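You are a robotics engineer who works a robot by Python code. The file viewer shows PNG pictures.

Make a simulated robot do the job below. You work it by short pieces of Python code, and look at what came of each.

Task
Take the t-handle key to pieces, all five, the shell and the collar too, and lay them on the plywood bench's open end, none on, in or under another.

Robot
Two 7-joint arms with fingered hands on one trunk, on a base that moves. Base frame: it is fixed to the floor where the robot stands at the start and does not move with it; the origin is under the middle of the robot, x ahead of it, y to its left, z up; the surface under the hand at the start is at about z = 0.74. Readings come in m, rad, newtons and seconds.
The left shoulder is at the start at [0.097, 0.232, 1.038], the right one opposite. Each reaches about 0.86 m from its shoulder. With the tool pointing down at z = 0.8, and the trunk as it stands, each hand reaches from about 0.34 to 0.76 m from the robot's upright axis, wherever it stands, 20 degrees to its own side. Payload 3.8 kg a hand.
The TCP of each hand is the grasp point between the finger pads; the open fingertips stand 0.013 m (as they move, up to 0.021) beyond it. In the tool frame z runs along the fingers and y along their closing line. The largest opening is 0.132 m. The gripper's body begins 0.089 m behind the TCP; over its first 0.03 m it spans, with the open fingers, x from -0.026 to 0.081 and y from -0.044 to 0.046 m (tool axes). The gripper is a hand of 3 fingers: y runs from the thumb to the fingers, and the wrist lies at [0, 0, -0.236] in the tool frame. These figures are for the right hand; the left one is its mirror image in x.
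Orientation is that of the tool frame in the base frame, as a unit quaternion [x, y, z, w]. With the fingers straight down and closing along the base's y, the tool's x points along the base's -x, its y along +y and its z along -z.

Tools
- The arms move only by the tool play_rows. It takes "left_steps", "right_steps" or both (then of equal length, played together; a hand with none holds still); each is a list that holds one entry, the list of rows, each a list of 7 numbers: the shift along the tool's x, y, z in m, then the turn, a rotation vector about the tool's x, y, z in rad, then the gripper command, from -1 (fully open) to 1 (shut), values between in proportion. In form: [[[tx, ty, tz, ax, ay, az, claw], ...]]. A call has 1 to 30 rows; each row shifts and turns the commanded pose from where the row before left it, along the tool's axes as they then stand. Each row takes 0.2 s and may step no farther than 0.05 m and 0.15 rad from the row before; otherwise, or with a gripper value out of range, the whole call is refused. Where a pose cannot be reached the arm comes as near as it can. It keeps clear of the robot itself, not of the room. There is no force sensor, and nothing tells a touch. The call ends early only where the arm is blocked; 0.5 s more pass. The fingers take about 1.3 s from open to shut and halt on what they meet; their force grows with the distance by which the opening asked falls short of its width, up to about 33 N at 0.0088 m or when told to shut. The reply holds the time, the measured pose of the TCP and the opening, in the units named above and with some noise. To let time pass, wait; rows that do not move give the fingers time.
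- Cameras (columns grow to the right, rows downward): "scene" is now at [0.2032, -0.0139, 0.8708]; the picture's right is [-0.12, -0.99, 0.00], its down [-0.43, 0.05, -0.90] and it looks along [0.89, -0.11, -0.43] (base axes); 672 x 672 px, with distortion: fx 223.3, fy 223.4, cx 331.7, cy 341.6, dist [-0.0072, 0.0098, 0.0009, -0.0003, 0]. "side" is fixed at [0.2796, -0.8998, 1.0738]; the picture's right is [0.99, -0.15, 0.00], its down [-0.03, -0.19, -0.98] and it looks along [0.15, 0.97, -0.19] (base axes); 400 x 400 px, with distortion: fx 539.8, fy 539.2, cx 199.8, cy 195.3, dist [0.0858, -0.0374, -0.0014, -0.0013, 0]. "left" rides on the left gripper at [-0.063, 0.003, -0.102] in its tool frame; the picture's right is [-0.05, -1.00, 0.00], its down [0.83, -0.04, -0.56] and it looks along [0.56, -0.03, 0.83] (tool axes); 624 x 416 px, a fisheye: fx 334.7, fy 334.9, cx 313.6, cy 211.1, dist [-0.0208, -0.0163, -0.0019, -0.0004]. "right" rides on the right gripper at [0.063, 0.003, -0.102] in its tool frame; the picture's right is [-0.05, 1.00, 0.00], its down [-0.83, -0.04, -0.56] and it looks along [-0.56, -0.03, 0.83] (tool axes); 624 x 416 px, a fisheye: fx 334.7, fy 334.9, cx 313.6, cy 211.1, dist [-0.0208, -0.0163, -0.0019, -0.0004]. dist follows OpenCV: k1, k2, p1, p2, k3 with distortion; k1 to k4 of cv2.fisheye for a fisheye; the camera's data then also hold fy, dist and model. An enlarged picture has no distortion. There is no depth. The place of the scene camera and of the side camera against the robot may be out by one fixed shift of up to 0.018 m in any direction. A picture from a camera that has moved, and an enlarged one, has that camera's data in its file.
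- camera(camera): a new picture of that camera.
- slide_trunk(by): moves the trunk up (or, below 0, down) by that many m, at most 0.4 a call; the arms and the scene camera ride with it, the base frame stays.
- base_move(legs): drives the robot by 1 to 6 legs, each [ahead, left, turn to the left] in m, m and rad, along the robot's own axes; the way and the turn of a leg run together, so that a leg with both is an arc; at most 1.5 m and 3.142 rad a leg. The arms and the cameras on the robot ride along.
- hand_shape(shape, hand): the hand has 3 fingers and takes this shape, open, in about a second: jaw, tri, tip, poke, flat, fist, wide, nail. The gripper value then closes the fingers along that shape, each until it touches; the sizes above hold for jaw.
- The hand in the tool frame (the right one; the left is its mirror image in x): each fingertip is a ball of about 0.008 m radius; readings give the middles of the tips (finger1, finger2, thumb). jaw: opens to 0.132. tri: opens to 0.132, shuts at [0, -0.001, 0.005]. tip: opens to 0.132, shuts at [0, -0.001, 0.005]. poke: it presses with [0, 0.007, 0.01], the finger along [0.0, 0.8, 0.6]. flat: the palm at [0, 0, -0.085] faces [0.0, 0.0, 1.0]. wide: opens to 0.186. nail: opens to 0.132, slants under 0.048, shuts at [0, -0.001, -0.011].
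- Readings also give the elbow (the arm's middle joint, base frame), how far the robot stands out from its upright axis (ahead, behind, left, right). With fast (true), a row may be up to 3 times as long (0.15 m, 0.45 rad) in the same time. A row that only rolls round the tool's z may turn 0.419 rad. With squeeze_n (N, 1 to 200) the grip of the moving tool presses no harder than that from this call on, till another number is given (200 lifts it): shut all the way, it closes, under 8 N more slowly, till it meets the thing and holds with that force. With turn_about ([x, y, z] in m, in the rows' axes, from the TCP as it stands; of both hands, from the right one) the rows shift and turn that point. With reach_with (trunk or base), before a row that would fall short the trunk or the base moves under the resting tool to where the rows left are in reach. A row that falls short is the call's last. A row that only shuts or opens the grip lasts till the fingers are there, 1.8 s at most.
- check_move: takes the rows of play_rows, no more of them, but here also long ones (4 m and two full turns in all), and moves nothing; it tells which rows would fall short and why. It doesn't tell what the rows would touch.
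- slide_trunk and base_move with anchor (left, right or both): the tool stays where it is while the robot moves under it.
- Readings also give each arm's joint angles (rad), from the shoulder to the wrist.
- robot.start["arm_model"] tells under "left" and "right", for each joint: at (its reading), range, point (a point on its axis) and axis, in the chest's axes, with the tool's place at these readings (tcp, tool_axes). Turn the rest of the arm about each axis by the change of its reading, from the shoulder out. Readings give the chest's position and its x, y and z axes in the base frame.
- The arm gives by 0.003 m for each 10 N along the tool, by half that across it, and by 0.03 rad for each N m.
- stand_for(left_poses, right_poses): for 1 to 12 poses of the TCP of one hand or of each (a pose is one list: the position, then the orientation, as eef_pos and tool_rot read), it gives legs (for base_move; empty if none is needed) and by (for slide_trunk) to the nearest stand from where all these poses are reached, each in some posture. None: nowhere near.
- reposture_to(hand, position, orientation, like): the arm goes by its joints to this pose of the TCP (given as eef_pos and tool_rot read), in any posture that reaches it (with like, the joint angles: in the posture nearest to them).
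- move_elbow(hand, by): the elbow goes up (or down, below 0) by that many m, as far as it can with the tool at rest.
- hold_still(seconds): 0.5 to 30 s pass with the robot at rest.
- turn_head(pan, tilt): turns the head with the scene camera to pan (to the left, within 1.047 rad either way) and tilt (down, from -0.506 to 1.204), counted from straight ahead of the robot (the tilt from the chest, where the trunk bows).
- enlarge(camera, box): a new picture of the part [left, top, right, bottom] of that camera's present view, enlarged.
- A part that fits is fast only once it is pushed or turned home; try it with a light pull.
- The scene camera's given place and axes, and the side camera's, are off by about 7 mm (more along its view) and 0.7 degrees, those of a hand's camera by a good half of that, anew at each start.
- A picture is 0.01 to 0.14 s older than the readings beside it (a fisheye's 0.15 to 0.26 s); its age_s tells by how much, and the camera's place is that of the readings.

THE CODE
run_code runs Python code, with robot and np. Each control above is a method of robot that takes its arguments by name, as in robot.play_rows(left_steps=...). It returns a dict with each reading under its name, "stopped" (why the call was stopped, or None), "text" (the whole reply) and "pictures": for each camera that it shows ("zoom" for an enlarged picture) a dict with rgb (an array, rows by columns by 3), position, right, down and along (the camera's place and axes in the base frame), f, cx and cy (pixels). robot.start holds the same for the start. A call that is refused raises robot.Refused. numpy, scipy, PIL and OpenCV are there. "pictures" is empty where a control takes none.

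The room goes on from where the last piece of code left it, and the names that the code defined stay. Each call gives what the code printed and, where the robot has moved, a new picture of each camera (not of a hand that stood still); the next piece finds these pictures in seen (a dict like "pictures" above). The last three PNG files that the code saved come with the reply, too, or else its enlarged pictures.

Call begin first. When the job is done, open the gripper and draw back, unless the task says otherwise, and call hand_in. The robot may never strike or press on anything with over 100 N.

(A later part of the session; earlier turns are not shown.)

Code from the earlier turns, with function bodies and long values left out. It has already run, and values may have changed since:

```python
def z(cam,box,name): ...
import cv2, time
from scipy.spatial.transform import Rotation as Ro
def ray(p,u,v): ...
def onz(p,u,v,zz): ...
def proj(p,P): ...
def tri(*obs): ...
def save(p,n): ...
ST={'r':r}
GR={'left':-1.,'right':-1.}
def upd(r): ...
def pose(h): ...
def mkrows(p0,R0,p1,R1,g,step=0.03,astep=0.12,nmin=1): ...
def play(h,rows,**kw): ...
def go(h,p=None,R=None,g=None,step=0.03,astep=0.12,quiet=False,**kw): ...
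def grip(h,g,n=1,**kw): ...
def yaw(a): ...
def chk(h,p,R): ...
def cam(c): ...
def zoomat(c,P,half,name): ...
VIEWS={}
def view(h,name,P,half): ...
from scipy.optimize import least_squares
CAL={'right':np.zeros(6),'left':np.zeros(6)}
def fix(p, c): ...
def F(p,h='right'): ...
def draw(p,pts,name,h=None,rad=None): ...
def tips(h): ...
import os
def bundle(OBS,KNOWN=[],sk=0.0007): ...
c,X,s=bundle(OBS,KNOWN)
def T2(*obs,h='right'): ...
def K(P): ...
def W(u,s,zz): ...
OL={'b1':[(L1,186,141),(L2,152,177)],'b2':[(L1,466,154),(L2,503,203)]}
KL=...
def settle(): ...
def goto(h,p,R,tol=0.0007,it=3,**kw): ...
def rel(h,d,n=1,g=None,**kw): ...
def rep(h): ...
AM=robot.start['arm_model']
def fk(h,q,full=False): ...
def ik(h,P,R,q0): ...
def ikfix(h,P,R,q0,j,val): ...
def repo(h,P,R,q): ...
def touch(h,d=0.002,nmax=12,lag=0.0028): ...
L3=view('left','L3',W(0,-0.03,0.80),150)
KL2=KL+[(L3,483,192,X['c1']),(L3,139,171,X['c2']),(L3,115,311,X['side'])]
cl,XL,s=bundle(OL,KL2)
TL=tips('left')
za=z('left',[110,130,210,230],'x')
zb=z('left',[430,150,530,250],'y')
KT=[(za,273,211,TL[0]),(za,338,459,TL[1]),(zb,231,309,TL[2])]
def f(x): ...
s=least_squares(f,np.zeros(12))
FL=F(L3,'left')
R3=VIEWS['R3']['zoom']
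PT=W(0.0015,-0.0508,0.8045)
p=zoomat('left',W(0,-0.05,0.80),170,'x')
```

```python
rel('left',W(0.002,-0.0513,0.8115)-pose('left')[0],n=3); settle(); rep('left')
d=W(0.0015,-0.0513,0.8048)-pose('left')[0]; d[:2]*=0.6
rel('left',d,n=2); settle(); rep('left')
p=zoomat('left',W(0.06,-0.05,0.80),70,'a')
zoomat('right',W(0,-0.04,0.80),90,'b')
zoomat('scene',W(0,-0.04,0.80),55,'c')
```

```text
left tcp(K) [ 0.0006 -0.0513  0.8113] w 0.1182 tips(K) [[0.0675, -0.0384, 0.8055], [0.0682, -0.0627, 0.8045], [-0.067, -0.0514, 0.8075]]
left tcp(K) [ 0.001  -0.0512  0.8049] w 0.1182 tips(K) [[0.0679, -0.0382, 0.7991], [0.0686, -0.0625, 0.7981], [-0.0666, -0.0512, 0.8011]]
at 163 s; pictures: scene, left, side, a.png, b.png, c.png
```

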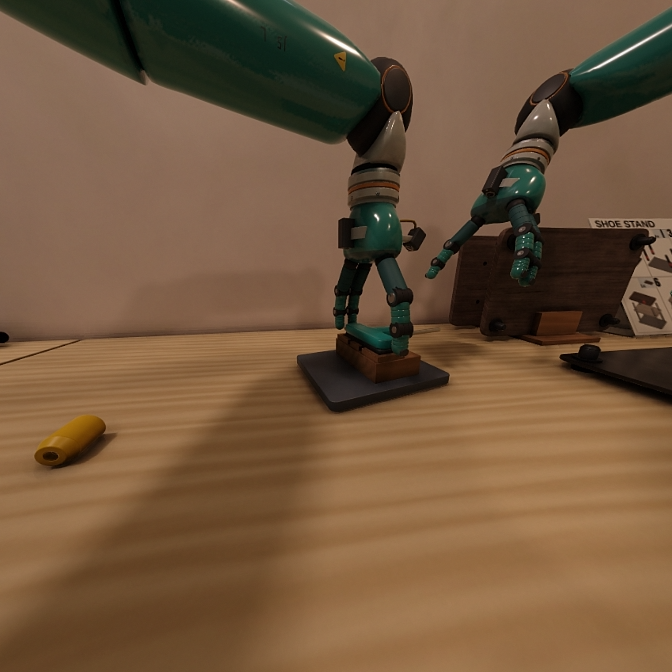

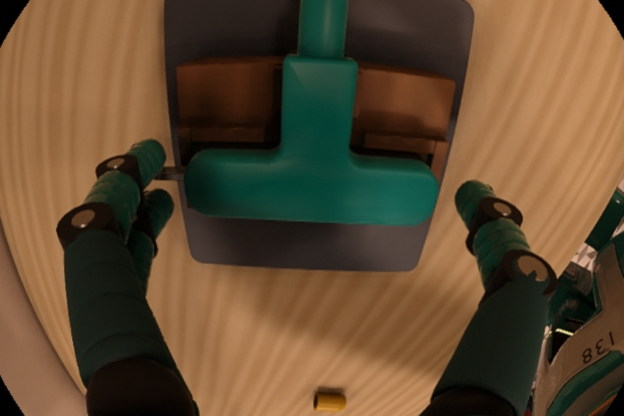

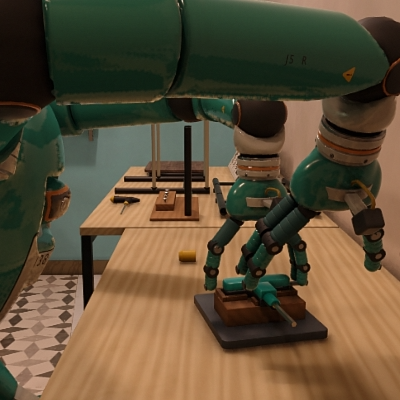

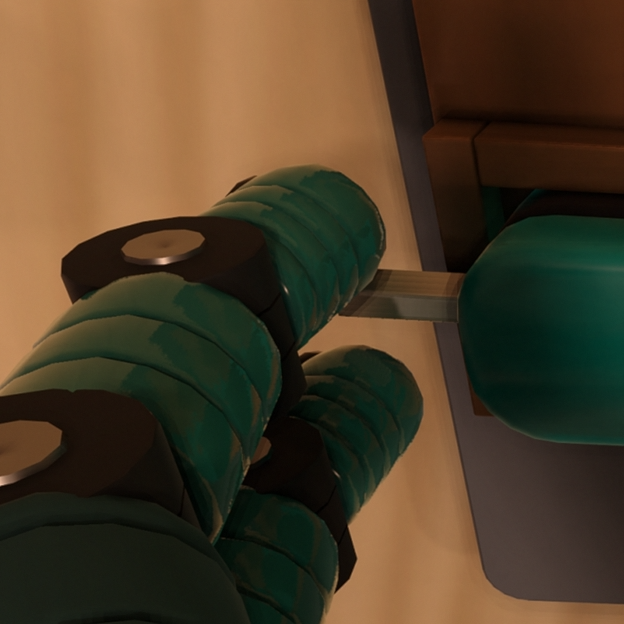

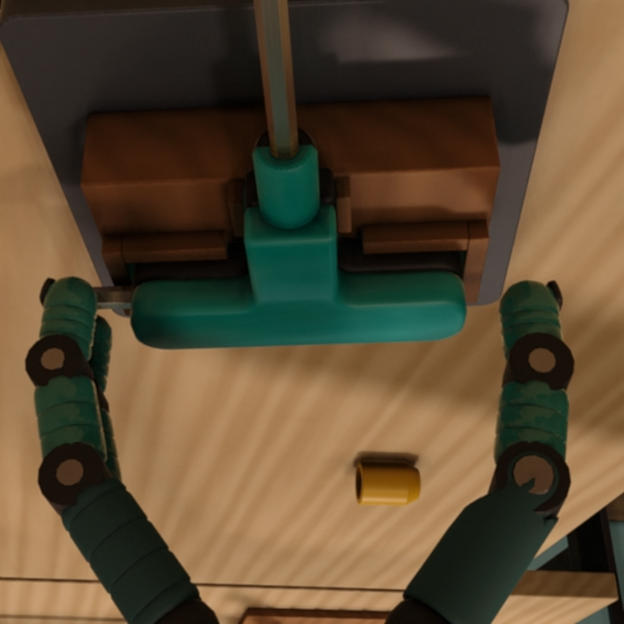

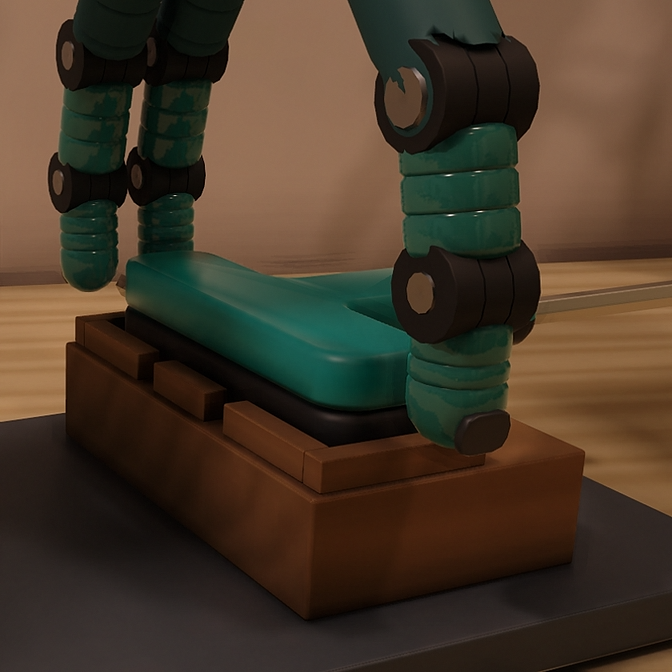

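```python
grip('left',-0.65)
grip('left',1.0,squeeze_n=12); settle(); rep('left')
zoomat('scene',W(0,-0.03,0.80),55,'a')
rel('left',[0,0,0.005],n=3); settle(); rep('left')
zoomat('right',W(0,-0.04,0.80),90,'b')
zoomat('scene',W(0,-0.03,0.80),55,'c')
```

```text
left width 0.1076 tips [[-0.0128, 0.0613, 0.0041], [0.012, 0.0614, 0.0054], [-0.0002, -0.0619, 0.0061]]
left width 0.0955 tips [[-0.0121, 0.0559, 0.0053], [0.0123, 0.0551, 0.0052], [0.0003, -0.0574, 0.0043]]
left tcp(K) [ 0.0015 -0.0513  0.8045] w 0.0939 tips(K) [[0.0574, -0.039, 0.7992], [0.0567, -0.0634, 0.7992], [-0.0559, -0.0518, 0.8003]]
left tcp(K) [ 0.0021 -0.0529  0.8091] w 0.0937 tips(K) [[0.0579, -0.0405, 0.8038], [0.0572, -0.0649, 0.8038], [-0.0553, -0.0534, 0.8049]]
at 167 s; pictures: scene, left, side, a.png, b.png, c.png
```

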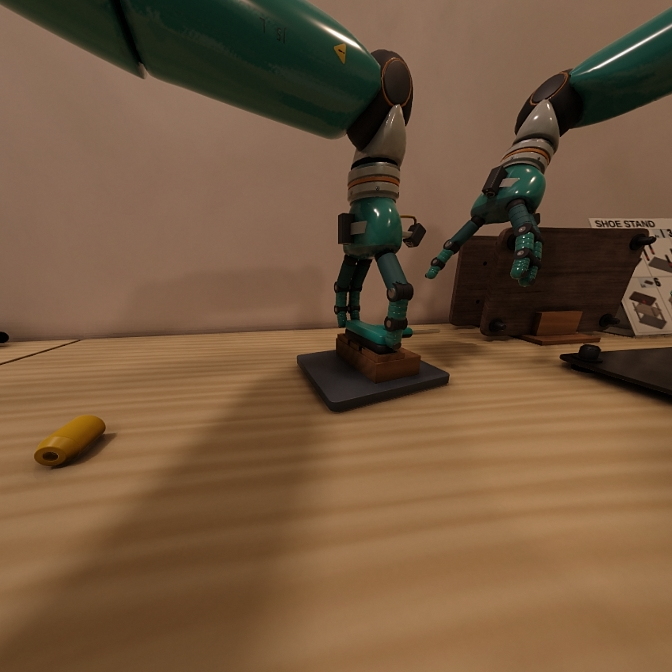

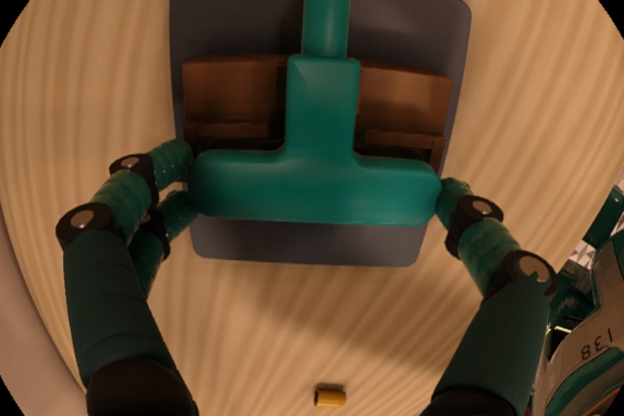

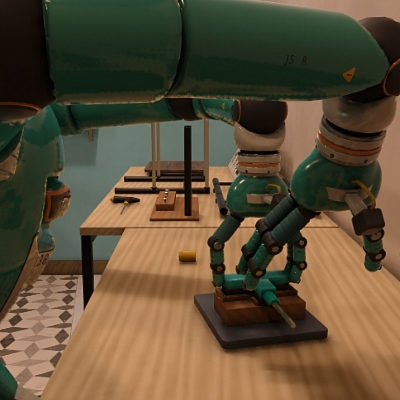

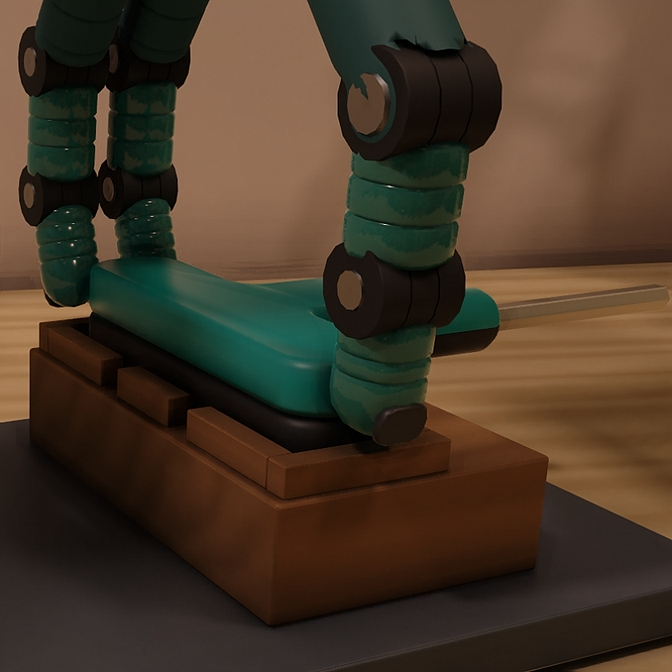

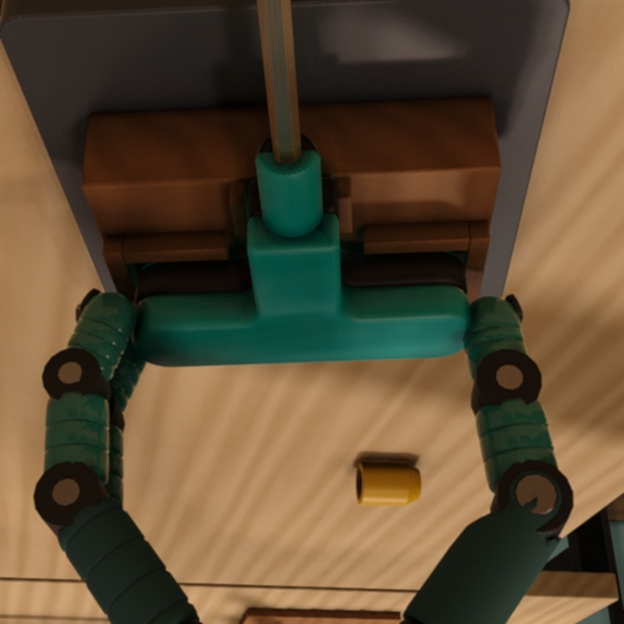

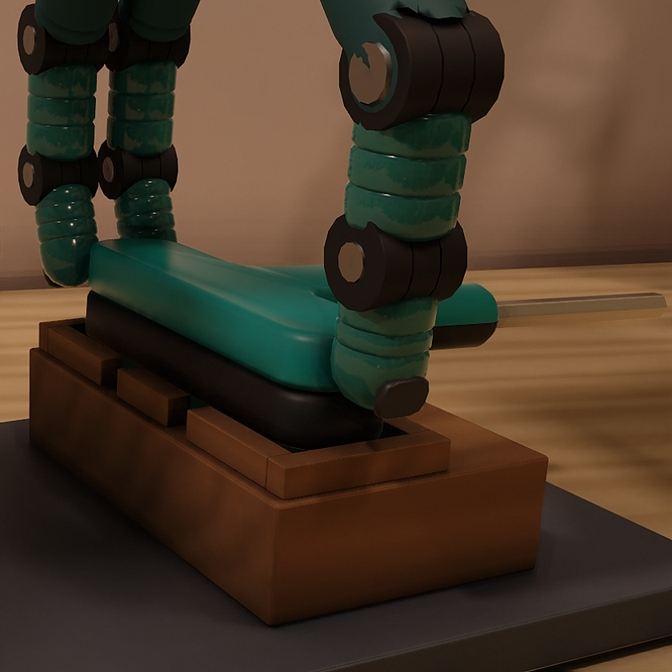

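```python
rel('left',[0,0,-0.0048],n=3); settle(); rep('left')
def frame(t,th,az=90):
    # assembly axes: U yawed by th, then normal tilted by t toward azimuth az
    ax=np.array([-np.sin(np.radians(az)),np.cos(np.radians(az)),0])
    Rt=Ro.from_rotvec(ax*np.radians(t))
    u=Rt.apply([np.cos(np.radians(th)),np.sin(np.radians(th)),0]); n=Rt.apply([0,0,1.]); s=np.cross(u,n)
    return u,s,n
def mk(y,zv): return Ro.from_matrix(np.stack([np.cross(y,zv),y,zv],1))
def ik2(h,P,R,q0,zmin=0.90):
    rg=np.array(AM[h]['range']); q0=np.clip(q0,rg[:,0]+0.16,rg[:,1]-0.16)
    def f(q):
        p,r,pts=fk(h,q,True); return np.r_[(p-P)*100,(r.inv()*R).as_rotvec()*30,max(0,zmin-pts[3][2])*100,(q-q0)*0.03]
    s=least_squares(f,q0,bounds=(rg[:,0]+0.15,rg[:,1]-0.15),max_nfev=40); return s.x,np.linalg.norm(s.fun[:7])
qL=np.array(ST['r']['left_joint angles'])
t0=time.time()
for t,zc in ((25,1.10),(40,1.06),(55,1.02)):
  for th in (6,90,135):
    u,s,n=frame(t,th); C=np.array([0.43,0.02,zc])
    q=qL.copy(); q[6]+=np.radians(th-6)
    ql,el=ik2('left',C+n*0.01,mk(u,-n),q)
    best=[]
    for q0 in ([1.2,0.9,-1.4,1.9,0,1,0],[1.2,0.9,-1.4,1.9,0,-1,0],[1.2,0.9,-1.4,1.9,2,-1,0],[1.2,0.9,-1.4,1.9,-2,1,0]):
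        qr,er=ik2('right',C-u*0.026-n*0.012,mk(-s,n),np.array(q0,float)); 
        if er<0.1: best.append(qr)
    print(t,th,'L',ql.round(2),round(el,2))
    for qr in best:
        pts=fk('right',qr,True)[2]; print('      R',qr.round(2),'elbow',pts[3].round(2),'wrist',pts[5].round(2))
print(time.time()-t0)
```

```text
left tcp(K) [ 0.0011 -0.0522  0.8043] w 0.0935 tips(K) [[0.057, -0.0398, 0.799], [0.0563, -0.0643, 0.799], [-0.0563, -0.0527, 0.8001]]
25 6 L [ 2.39  1.04 -0.91  1.7  -1.    1.67 -1.6 ] 0.0
      R [ 1.61  0.89 -1.34  2.07 -1.95 -1.25  0.12] elbow [ 0.37 -0.38  0.92] wrist [ 0.4  -0.09  0.88]
25 90 L [ 2.4   1.04 -0.92  1.7  -1.    1.67 -0.14] 0.0
      R [ 1.48  0.91 -1.14  2.02  1.11  1.15 -1.39] elbow [ 0.35 -0.4   0.9 ] wrist [ 0.43 -0.11  0.89]
      R [ 1.7   0.97 -1.41  2.03 -1.91 -1.34  1.67] elbow [ 0.37 -0.39  0.96] wrist [ 0.43 -0.11  0.89]
      R [ 1.48  0.91 -1.14  2.02  1.11  1.15 -1.39] elbow [ 0.35 -0.4   0.9 ] wrist [ 0.43 -0.11  0.89]
25 135 L [ 2.4   1.05 -0.92  1.7  -0.99  1.67  0.64] 0.0
      R [ 1.5   0.88 -1.14  1.94  1.09  1.17 -0.56] elbow [ 0.36 -0.39  0.9 ] wrist [ 0.45 -0.1   0.88]
      R [ 1.5   0.88 -1.14  1.94  1.09  1.17 -0.56] elbow [ 0.36 -0.39  0.9 ] wrist [ 0.45 -0.1   0.88]
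      R [ 1.5   0.88 -1.14  1.94  1.09  1.17 -0.56] elbow [ 0.36 -0.39  0.9 ] wrist [ 0.45 -0.1   0.88]
      R [ 1.5   0.88 -1.14  1.94  1.09  1.17 -0.56] elbow [ 0.36 -0.39  0.9 ] wrist [ 0.45 -0.1   0.88]
40 6 L [ 2.11  1.21 -0.79  1.93 -1.    1.36 -1.66] 0.0
      R [ 1.4   1.02 -1.15  2.13  1.01  0.94 -2.84] elbow [ 0.33 -0.43  0.9 ] wrist [ 0.4  -0.14  0.87]
      R [ 1.5   1.05 -1.27  2.13 -2.06 -1.02  0.25] elbow [ 0.34 -0.43  0.92] wrist [ 0.4  -0.14  0.87]
      R [ 1.4   1.02 -1.15  2.13  1.01  0.94 -2.84] elbow [ 0.33 -0.43  0.9 ] wrist [ 0.4  -0.14  0.87]
40 90 L [ 2.11  1.2  -0.78  1.93 -1.01  1.37 -0.19] 0.0
      R [ 1.36  1.04 -1.03  2.08  0.96  0.91 -1.22] elbow [ 0.32 -0.44  0.9 ] wrist [ 0.43 -0.16  0.89]
      R [ 1.36  1.04 -1.03  2.08  0.96  0.91 -1.22] elbow [ 0.32 -0.44  0.9 ] wrist [ 0.43 -0.16  0.89]
      R [ 1.36  1.04 -1.03  2.08  0.96  0.91 -1.22] elbow [ 0.32 -0.44  0.9 ] wrist [ 0.43 -0.16  0.89]
40 135 L [ 2.11  1.2  -0.79  1.93 -1.01  1.36  0.59] 0.0
      R [ 1.4   1.01 -1.05  2.    0.94  0.94 -0.4 ] elbow [ 0.33 -0.43  0.9 ] wrist [ 0.45 -0.15  0.88]
      R [ 1.4   1.01 -1.05  2.    0.94  0.94 -0.4 ] elbow [ 0.33 -0.43  0.9 ] wrist [ 0.45 -0.15  0.88]
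      R [ 1.4   1.01 -1.05  2.    0.94  0.94 -0.4 ] elbow [ 0.33 -0.43  0.9 ] wrist [ 0.45 -0.15  0.88]
      R [ 1.4   1.01 -1.05  2.    0.94  0.94 -0.4 ] elbow [ 0.33 -0.43  0.9 ] wrist [ 0.45 -0.15  0.88]
55 6 L [ 1.71  1.27 -0.57  2.1  -1.04  1.09 -1.77] 0.0
      R [ 1.27  1.12 -0.99  2.17  0.79  0.69 -2.6 ] elbow [ 0.3  -0.46  0.9 ] wrist [ 0.4  -0.18  0.88]
      R [ 1.41  1.17 -1.17  2.18 -2.21 -0.78  0.42] elbow [ 0.31 -0.46  0.93] wrist [ 0.4  -0.18  0.88]
      R [ 1.27  1.12 -0.99  2.17  0.79  0.69 -2.6 ] elbow [ 0.3  -0.46  0.9 ] wrist [ 0.4  -0.18  0.88]
55 90 L [ 1.71  1.27 -0.57  2.1  -1.04  1.09 -0.3 ] 0.0
      R [ 1.25  1.12 -0.87  2.11  0.7   0.68 -0.95] elbow [ 0.3  -0.47  0.9 ] wrist [ 0.43 -0.2   0.9 ]
      R [ 1.25  1.12 -0.87  2.11  0.7   0.68 -0.95] elbow [ 0.3  -0.47  0.9 ] wrist [ 0.43 -0.2   0.9 ]
      R [ 1.25  1.12 -0.87  2.11  0.7   0.68 -0.95] elbow [ 0.3  -0.47  0.9 ] wrist [ 0.43 -0.2   0.9 ]
55 135 L [ 1.71  1.27 -0.57  2.09 -1.04  1.09  0.49] 0.0
      R [ 1.29  1.09 -0.91  2.04  0.68  0.71 -0.13] elbow [ 0.31 -0.46  0.9 ] wrist [ 0.45 -0.19  0.89]
      R [ 1.29  1.09 -0.91  2.04  0.68  0.71 -0.13] elbow [ 0.31 -0.46  0.9 ] wrist [ 0.45 -0.19  0.89]
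      R [ 1.34  1.12 -0.98  2.04  0.75  0.74 -0.2 ] elbow [ 0.31 -0.46  0.91] wrist [ 0.45 -0.19  0.89]
      R [ 1.29  1.09 -0.91  2.04  0.68  0.71 -0.13] elbow [ 0.31 -0.46  0.9 ] wrist [ 0.45 -0.19  0.89]
6.214733839035034
at 168 s; pictures: scene, left, side
```

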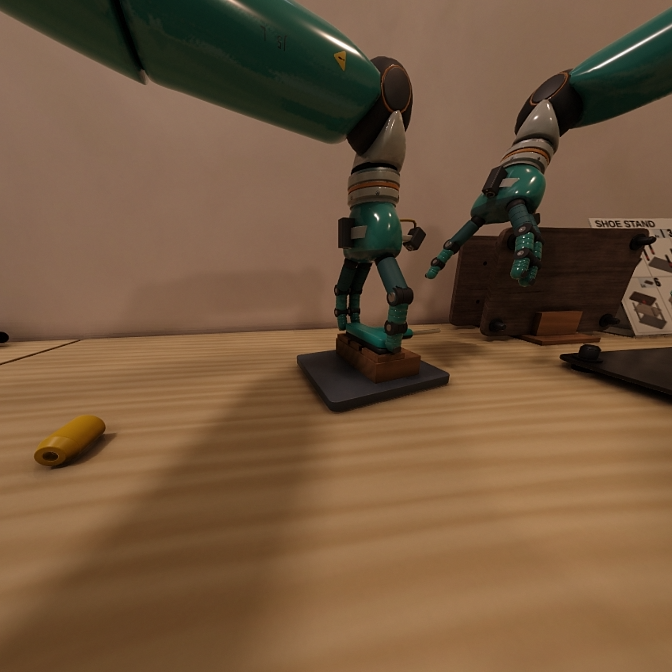

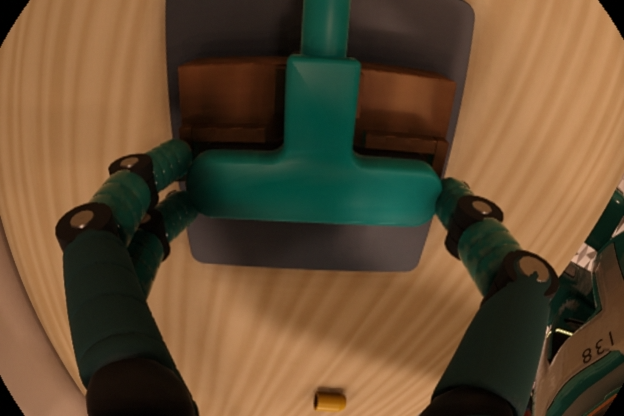

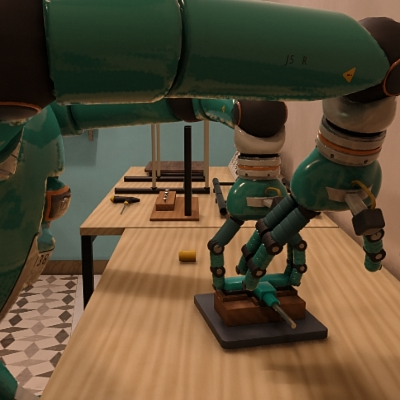

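```python
grip('left',1.0,squeeze_n=28); settle(); rep('left')
rel('left',[0,0,0.02],n=6); settle(); rep('left')
zoomat('scene',W(0,-0.0,0.81),65,'a')
upd(robot.hold_still(seconds=3)); rep('left')
zoomat('scene',W(0,-0.0,0.81),65,'b')
zoomat('right',W(0,-0.02,0.81),100,'c')
```

```text
left width 0.0925 tips [[-0.0121, 0.0559, 0.0053], [0.0123, 0.0551, 0.0052], [0.0006, -0.0553, 0.0032]]
left tcp(K) [ 0.001  -0.0523  0.8043] w 0.0913 tips(K) [[0.0568, -0.0399, 0.7989], [0.0562, -0.0643, 0.7989], [-0.0543, -0.0532, 0.8013]]
left tcp(K) [ 0.0005 -0.0521  0.8251] w 0.0913 tips(K) [[0.0545, -0.0392, 0.8195], [0.0557, -0.0641, 0.8198], [-0.0548, -0.053, 0.822]]
left tcp(K) [ 0.0004 -0.0522  0.825 ] w 0.0913 tips(K) [[0.0544, -0.0393, 0.8194], [0.0556, -0.0642, 0.8197], [-0.0549, -0.053, 0.8219]]
at 175 s; pictures: scene, left, side, a.png, b.png, c.png
```

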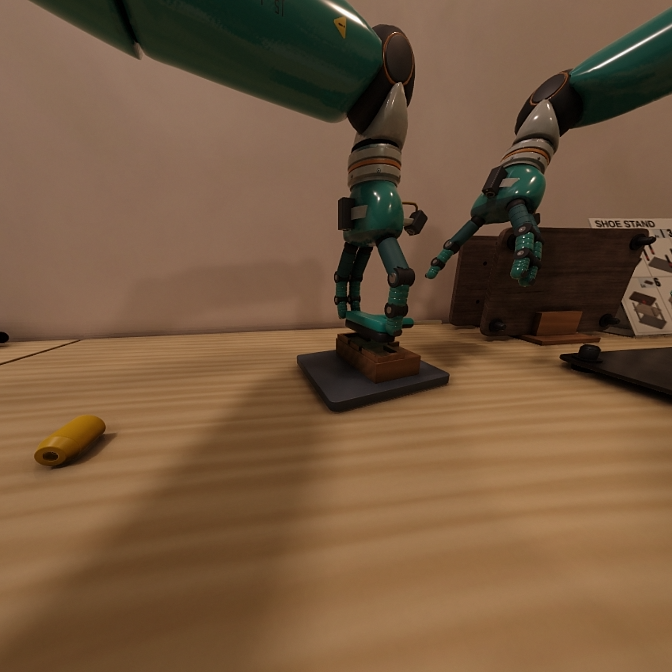

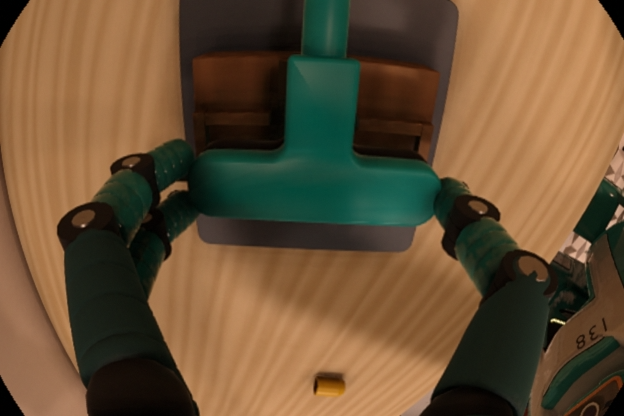

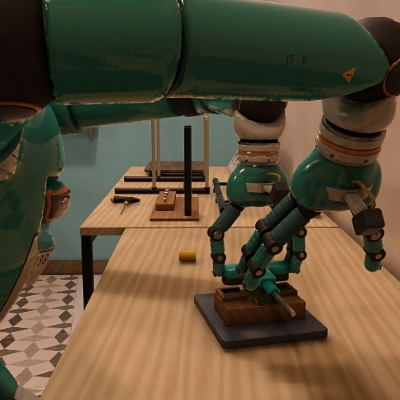

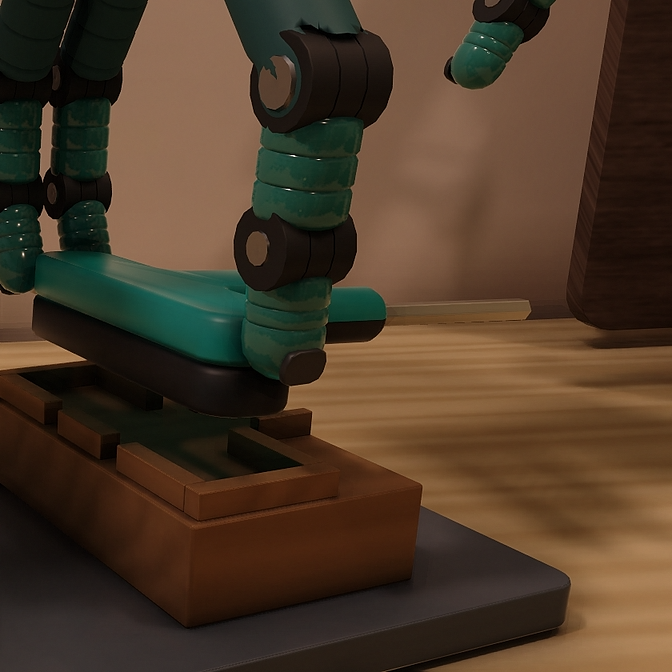

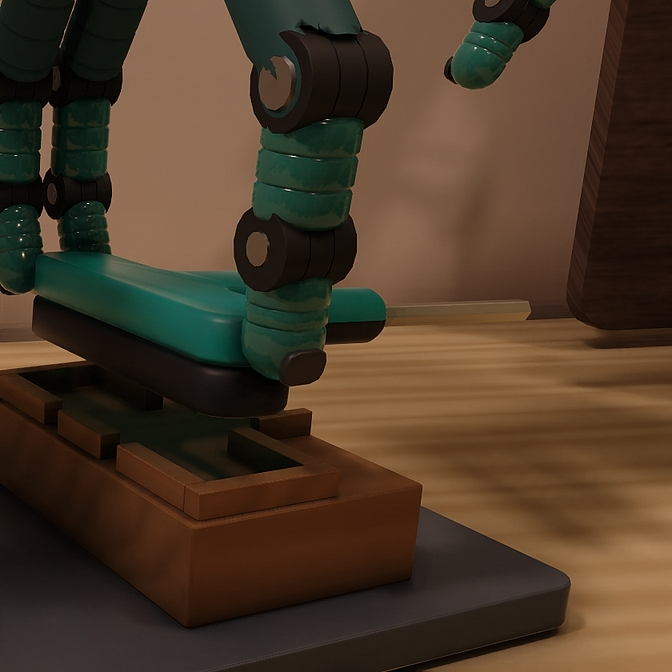

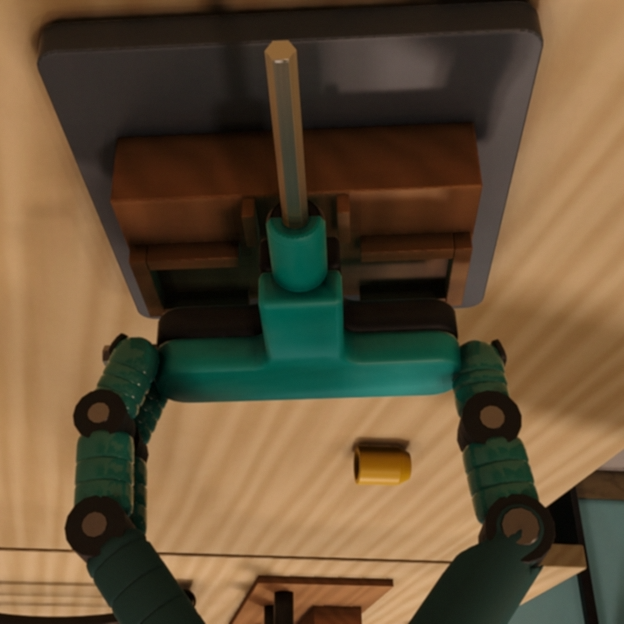

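```python
rel('left',[0,0.01,0.08],n=6)
go('left',[0.44,0.02,0.98],pose('left')[1],step=0.02)
uA,sA,nA=frame(30,135); CA=np.array([0.43,0.02,1.11])
RLA=mk(uA,-nA)
Rmid=mk(*(lambda u,s,n:(u,-n))(*frame(0,135)))
chk('left',[0.43,0.05,1.05],Rmid)
go('left',[0.43,0.05,1.05],Rmid,astep=0.08)
print(ST['r']['left_joint angles'])
chk('left',CA+nA*0.05,RLA)
go('left',CA+nA*0.05,RLA,astep=0.06,step=0.02)
print(ST['r']['left_joint angles'])
upd(robot.turn_head(pan=0.0,tilt=-0.45))
```

```text
left at [0.4398 0.0189 0.9776] err [-0.0002 -0.0011 -0.0024] aerr 0.002 w 0.0913
every row is in reach
left fingertips at the last pose, as now bent (base frame): [[0.4, 0.097, 1.046], [0.383, 0.08, 1.046], [0.47, 0.011, 1.047]]
left at [0.4294 0.0514 1.0507] err [-0.0006  0.0014  0.0007] aerr 0.0064 w 0.0913
[2.724, 0.984, -1.496, 1.709, -0.922, 1.689, 0.546]
every row is in reach
left fingertips at the last pose, as now bent (base frame): [[0.401, 0.082, 1.126], [0.384, 0.067, 1.134], [0.47, 0.007, 1.169]]
left at [0.43   0.0431 1.1541] err [ 0.     -0.0019  0.0008] aerr 0.0049 w 0.0913
[2.66, 1.192, -1.257, 1.632, -0.764, 1.532, 0.456]
at 189 s; pictures: scene, left, side
```

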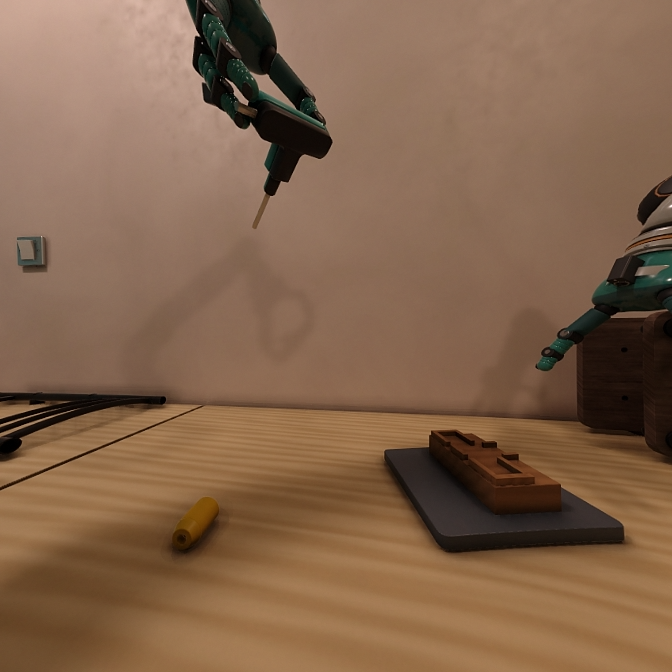

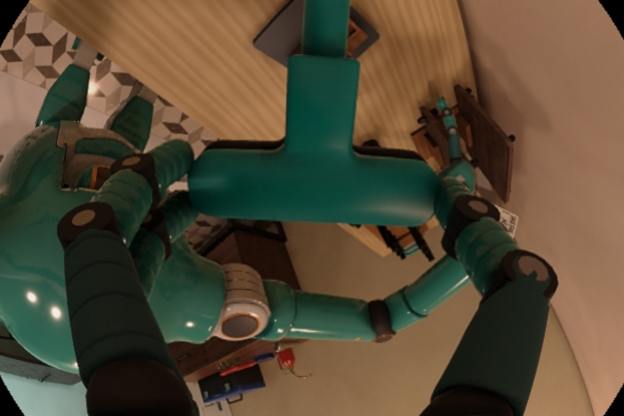

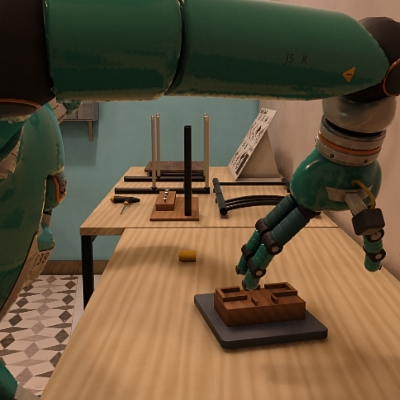

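```python
zoomat('scene',pose('left')[0],70,'a')
go('right',[0.45,-0.25,0.93],yaw(40))
go('right',[0.44,-0.16,0.90],yaw(10))
qa=np.array(ST['r']['right_joint angles']); print(qa)
RRA=mk(-sA,nA)
PLnow=pose('left')[0]
Pfin=PLnow-nA*0.022-uA*0.026
qf,e=ik2('right',Pfin,RRA,np.array([1.5,0.88,-1.14,1.94,1.09,1.17,-0.56]),0.95); print(qf,e,fk('right',qf,True)[2][[3,5]])
Ppre=Pfin-nA*0.06
qb,e=ik2('right',Ppre,RRA,qf,0.95); print(qb,e)
for t in np.linspace(0,1,11):
    P,R,pts=fk('right',qa+(qb-qa)*t,True); print(round(t,1),P,R.apply([0,0,1]),'el',pts[3],'wr',pts[5],'cam',P+R.apply([0.075,0,-0.1]))
```

```text
right at [ 0.4509 -0.2486  0.9317] err [0.0009 0.0014 0.0017] aerr 0.0035 w 0.1311
right at [ 0.4395 -0.1609  0.8985] err [-0.0005 -0.0009 -0.0015] aerr 0.0067 w 0.1311
[ 2.217  1.299 -1.316  2.093  1.881 -1.593 -0.443]
[ 1.6506  0.9471 -1.1802  2.0088  1.2473  1.0673 -0.6088] 1.6130736069839428e-05 [[ 0.3722 -0.3922  0.95  ]
 [ 0.4464 -0.1026  0.9392]]
[ 1.6266  1.0149 -1.3302  1.9878  1.1678  1.2414 -0.5745] 1.730315704695905e-05
0.0 [ 0.4391 -0.162   0.8986] [ 0.0058  0.001  -1.    ] el [ 0.3312 -0.4411  1.1183] wr [ 0.4378 -0.1621  1.1349] cam [ 0.3647 -0.1749  0.9982]
0.1 [ 0.4659 -0.1009  0.8833] [ 0.085   0.2428 -0.9663] el [ 0.3391 -0.4375  1.1045] wr [ 0.4458 -0.1582  1.1116] cam [ 0.3841 -0.1381  0.9702]
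0.2 [ 0.489  -0.0433  0.8824] [ 0.1552  0.4707 -0.8685] el [ 0.346  -0.434   1.0898] wr [ 0.4523 -0.1545  1.0877] cam [ 0.4017 -0.1014  0.9505]
0.3 [0.5067 0.0071 0.8949] [ 0.2091  0.6699 -0.7124] el [ 0.352  -0.4307  1.0743] wr [ 0.4573 -0.1511  1.0633] cam [ 0.4163 -0.067   0.939 ]
0.4 [0.5177 0.0475 0.9183] [ 0.2414  0.827  -0.5078] el [ 0.3568 -0.4276  1.058 ] wr [ 0.4607 -0.1479  1.0384] cam [ 0.4268 -0.0367  0.935 ]
0.5 [0.5213 0.0749 0.9498] [ 0.2492  0.9306 -0.268 ] el [ 0.3605 -0.4247  1.0411] wr [ 0.4625 -0.1449  1.0132] cam [ 0.4328 -0.0124  0.9374]
0.6 [0.5175 0.0876 0.9857] [ 0.2324  0.9726 -0.0089] el [ 0.363  -0.4219  1.0236] wr [ 0.4626 -0.1422  0.9879] cam [0.4337 0.0044 0.9446]
0.7 [0.5067 0.0845 1.0219] [0.1935 0.9483 0.2517] el [ 0.3642 -0.4193  1.0056] wr [ 0.461  -0.1396  0.9625] cam [0.4297 0.0126 0.9546]
0.8 [0.4902 0.0655 1.0542] [0.1372 0.8575 0.4958] el [ 0.3642 -0.4168  0.9873] wr [ 0.4578 -0.1372  0.9372] cam [0.4212 0.0114 0.9651]
0.9 [0.4695 0.0318 1.0787] [0.0702 0.705  0.7057] el [ 0.3628 -0.4143  0.9687] wr [ 0.4529 -0.1349  0.9121] cam [0.4088 0.0009 0.974 ]
1.0 [ 0.4464 -0.0144  1.0919] [0.    0.5   0.866] el [ 0.36  -0.412  0.95 ] wr [ 0.4464 -0.1326  0.8873] cam [ 0.3934 -0.0185  0.9788]
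at 192 s; pictures: scene, right, side, a.png
```

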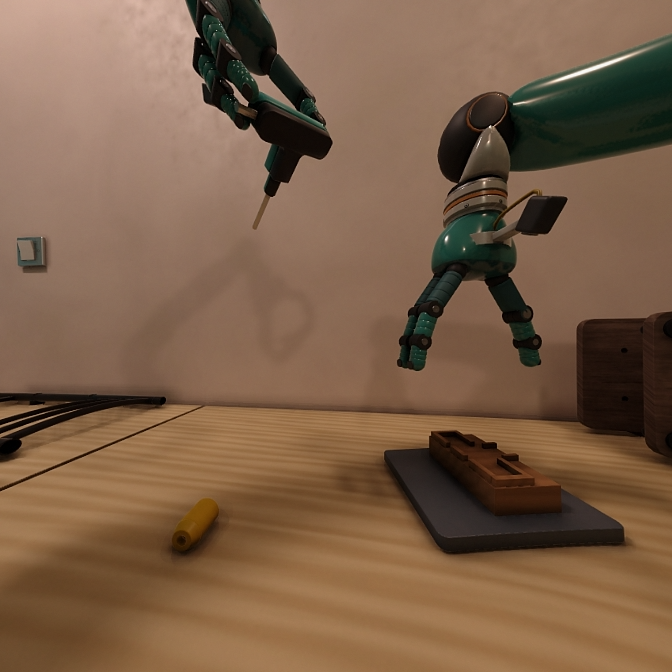

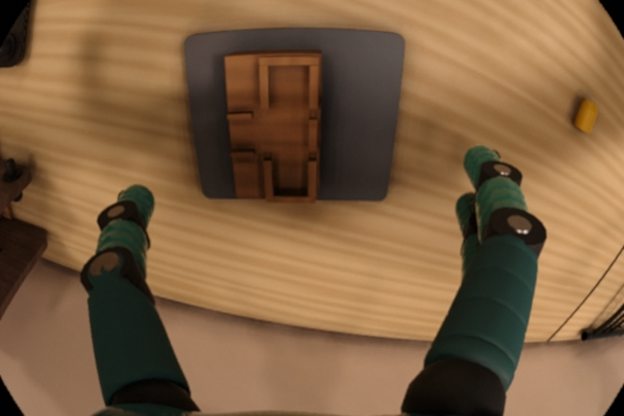

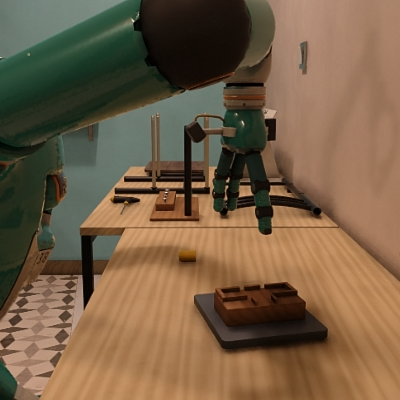

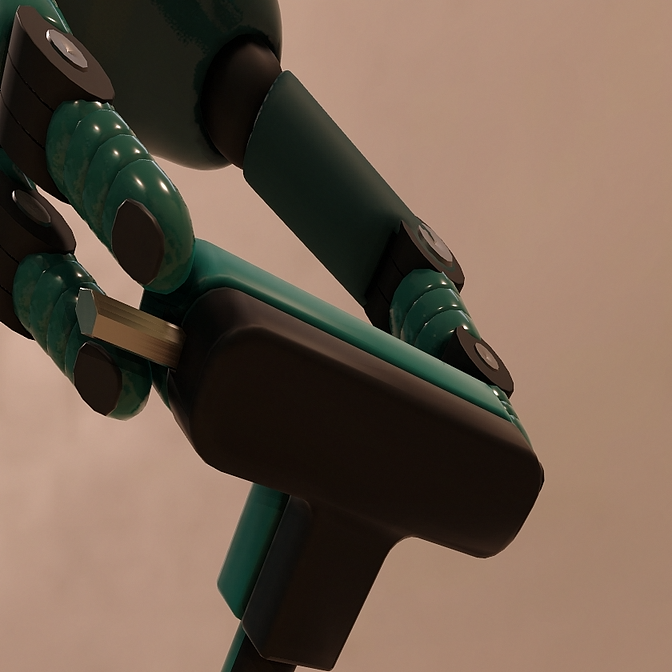

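```python
rel('left',[0,0,0.035],n=4)
grip('right',0.15)
qa=np.array(ST['r']['right_joint angles'])
for t in (0.25,0.5,0.75,0.97):
    q=qa+(qb-qa)*t; P,R=fk('right',q)
    if not repo('right',P,R,q): break
    print(ST['r']['right_elbow'],fk('right',ST['r']['right_joint angles'],True)[2][5])
```

```text
right width 0.055 tips [[0.0118, 0.0353, 0.004], [-0.0117, 0.0356, 0.0054], [-0.0004, -0.0361, 0.0043]]
ok [2.053, 1.227, -1.312, 2.07, 1.689, -0.885, -0.473] 0.0559 [ 0.4985 -0.0168  0.8888]
[0.3493, -0.4345, 1.0815] [ 0.4537 -0.1537  1.0777]
ok [1.869, 1.152, -1.237, 2.049, 1.485, -0.232, -0.487] 0.0559 [0.5203 0.0744 0.9567]
[0.3609, -0.424, 1.0329] [ 0.461  -0.1444  1.0204]
it found no way there; nothing moved
at 199 s; pictures: scene, right, left, side
```

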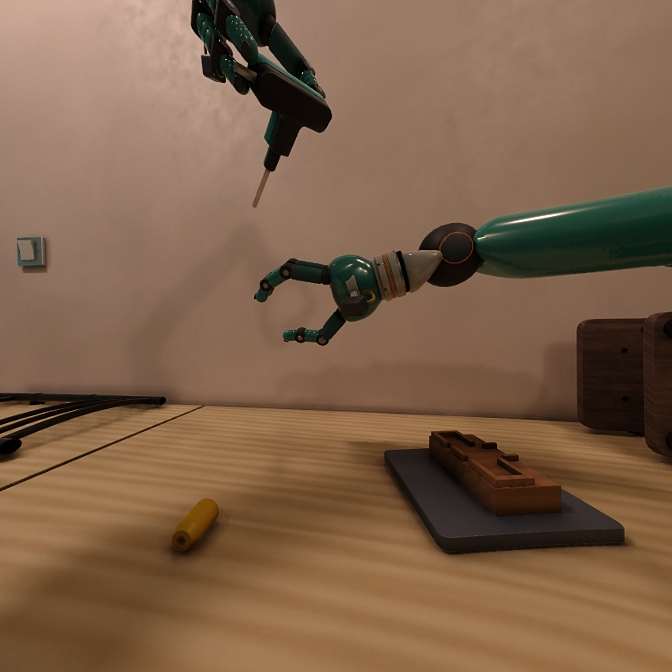

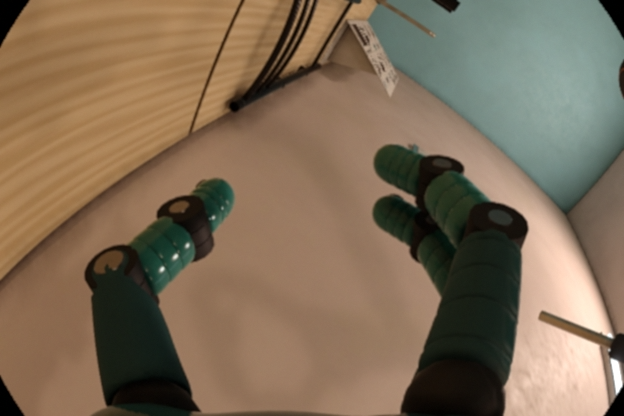

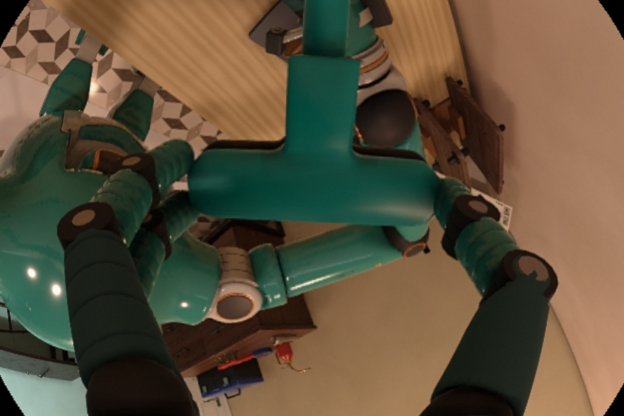

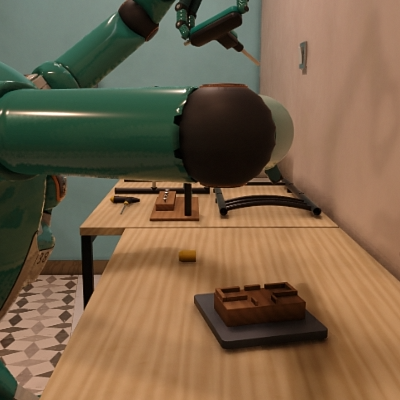

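```python
def pathrows(h,poses,g=None):
    p0,R0=pose(h); rows=[]
    for P,R in poses:
        rows+=mkrows(p0,R0,P,R,GR[h] if g is None else g,0.03,0.1); p0,R0=P,R
    return rows
qc=np.array(ST['r']['right_joint angles'])
ps=[fk('right',qc+(qb-qc)*t) for t in np.linspace(0,0.5,10)[1:]]
rows=pathrows('right',ps); print(len(rows))
tx=robot.check_move(right_steps=[rows])['text']; print(tx)
if tx.startswith('every'):
    play('right',rows); print(ST['r']['right_joint angles'],ST['r']['right_elbow'],pose('right')[0])
```

```text
9
every row is in reach
right fingertips at the last pose, as now bent (base frame): [[0.468, 0.08, 1.066], [0.486, 0.071, 1.079], [0.524, 0.089, 1.017]]
[1.175, 0.6, -0.421, 1.983, 2.007, -0.377, -1.56] [0.3114, -0.3484, 0.8069] [0.4997 0.0767 1.0458]
at 202 s; pictures: scene, right, side
```

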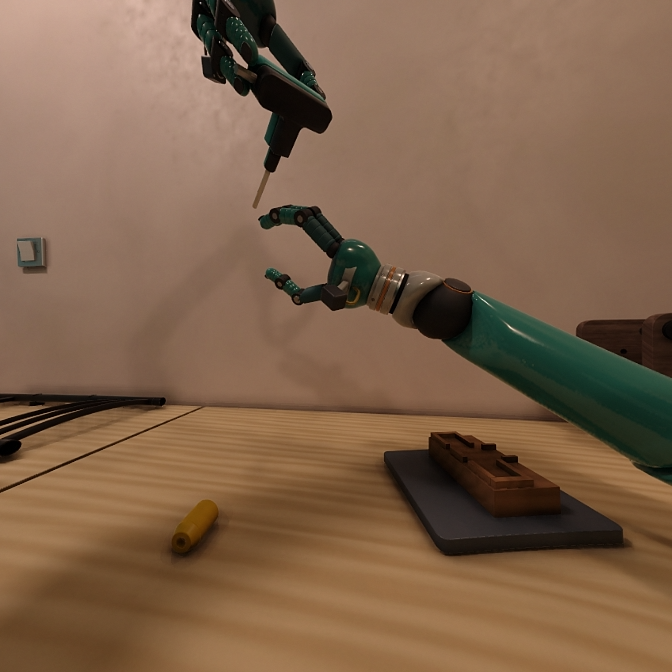

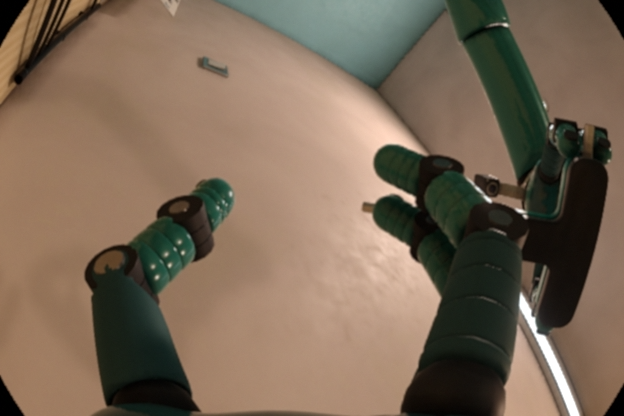

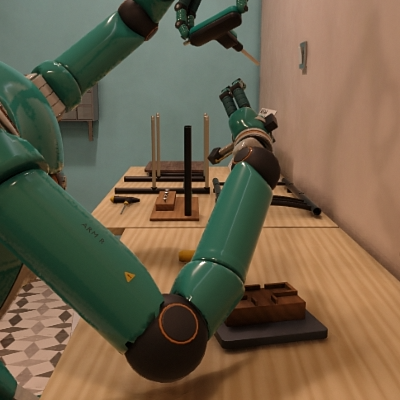

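```python
def ikel(h,P,R,q0,ez):
    def f(q):
        p,r,pts=fk(h,q,True); return np.r_[(p-P)*100,(r.inv()*R).as_rotvec()*30,(pts[3][2]-ez)*100,(q-q0)*0.02]
    s=least_squares(f,q0,max_nfev=30); return s.x,np.linalg.norm(s.fun[:7])
q=np.array(ST['r']['right_joint angles']); P,R=fk('right',q)
for ez in np.arange(0.82,1.05,0.02):
    q,e=ikel('right',P,R,q,ez); print(round(ez,2),q.round(2),round(e,3))
print(ST['r']['text'])
```

```text
0.82 [ 1.21  0.67 -0.49  1.98  2.16 -0.31 -1.67] 0.0
0.84 [ 1.25  0.74 -0.57  1.99  2.44 -0.24 -1.91] 0.0
0.86 [ 1.3   0.81 -0.65  1.99  2.83 -0.19 -2.26] 0.0
0.88 [ 1.35  0.87 -0.73  1.99  3.3  -0.19 -2.69] 0.0
0.9 [ 1.41  0.92 -0.82  2.    3.7  -0.22 -3.06] 0.0
0.92 [ 1.47  0.97 -0.91  2.    3.98 -0.26 -3.31] 0.0
0.94 [ 1.54  1.01 -1.    2.    4.17 -0.32 -3.46] 0.0
0.96 [ 1.61  1.04 -1.1   2.    4.29 -0.39 -3.56] 0.0
0.98 [ 1.69  1.07 -1.21  2.01  4.39 -0.46 -3.62] 0.0
1.0 [ 1.78  1.09 -1.31  2.01  4.46 -0.52 -3.66] 0.0
1.02 [ 1.86  1.1  -1.43  2.01  4.52 -0.59 -3.69] 0.0
1.04 [ 1.95  1.11 -1.54  2.01  4.58 -0.67 -3.71] 0.0
time: 201.6
left_eef_pos: [0.4291, 0.0426, 1.189]
left_tool_rot: [-0.369, 0.894, -0.236, -0.097]
left_gripper_width: 0.0913
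left_shape: jaw
left_fingertips: [[-0.0126, 0.0541, 0.0056], [0.0119, 0.0554, 0.0046], [0.0006, -0.0553, 0.0032]]
left_joint angles: [2.704, 1.147, -1.241, 1.517, -0.75, 1.613, 0.447]
left_elbow: [0.3132, 0.3804, 1.2267]
right_eef_pos: [0.4997, 0.0767, 1.0458]
right_tool_rot: [-0.132, 0.542, 0.76, 0.332]
right_gripper_width: 0.0559
right_shape: jaw
right_fingertips: [[0.0118, 0.0362, 0.0048], [-0.0117, 0.0356, 0.0054], [-0.0004, -0.0371, 0.0041]]
right_joint angles: [1.175, 0.6, -0.421, 1.983, 2.007, -0.377, -1.56]
right_elbow: [0.3114, -0.3484, 0.8069]
right joints allow a turn about the tool's z of: [5.236, -1.571]
trunk travel left (down, up): [-0.322, 0.159]
robot x, y, heading: [-0.0013, -0.0032, -0.001]
stands out: [0.548, 0.284, 0.452, 0.421]
chest position: [0.0504, -0.0007, 1.0242]
chest axes: [[0.8579, -0.0003, -0.5138], [0.0003, 1.0, 0.0], [0.5138, -0.0002, 0.8579]]
head pan, tilt: [0.0, -0.002]
at 202 s; pictures: none, as the robot has not moved
```

```python
def st(h='right'):
    r=ST['r']; print(h,r[h+'_joint angles'],'el',r[h+'_elbow'],'tcp',pose(h)[0],'wr',fk(h,r[h+'_joint angles'],True)[2][5])
upd(robot.move_elbow(hand='right',by=0.035)); st()
def swing(h,Rw,n):
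    P,R=pose(h); Wc=P+R.apply([0,0,-0.236]); rv=Rw.as_rotvec()
    for i in range(1,n+1):
        Ri=Ro.from_rotvec(rv*i/n)*R
        go(h,Wc+Ri.apply([0,0,0.236]),Ri,quiet=True); st(h)
        if ST['r'][h+'_elbow'][2]<0.825: print('elbow low'); return False
    return True
swing('right',Ro.from_euler('z',26,degrees=True),4)
```

```text
right [1.241, 0.721, -0.55, 1.99, 2.354, -0.246, -1.829] el [0.3244, -0.3718, 0.8318] tcp [0.4996 0.0784 1.0424] wr [ 0.4601 -0.1367  0.9534]
right [1.234, 0.709, -0.536, 1.99, 2.435, -0.354, -1.862] el [0.3235, -0.3721, 0.8301] tcp [0.4754 0.0808 1.0461] wr [ 0.4598 -0.1369  0.9555]
right [1.213, 0.688, -0.517, 1.995, 2.454, -0.461, -1.854] el [0.3194, -0.369, 0.8214] tcp [0.4496 0.0822 1.0421] wr [ 0.4576 -0.1367  0.9523]
elbow low
at 204 s; pictures: scene, right, side
```

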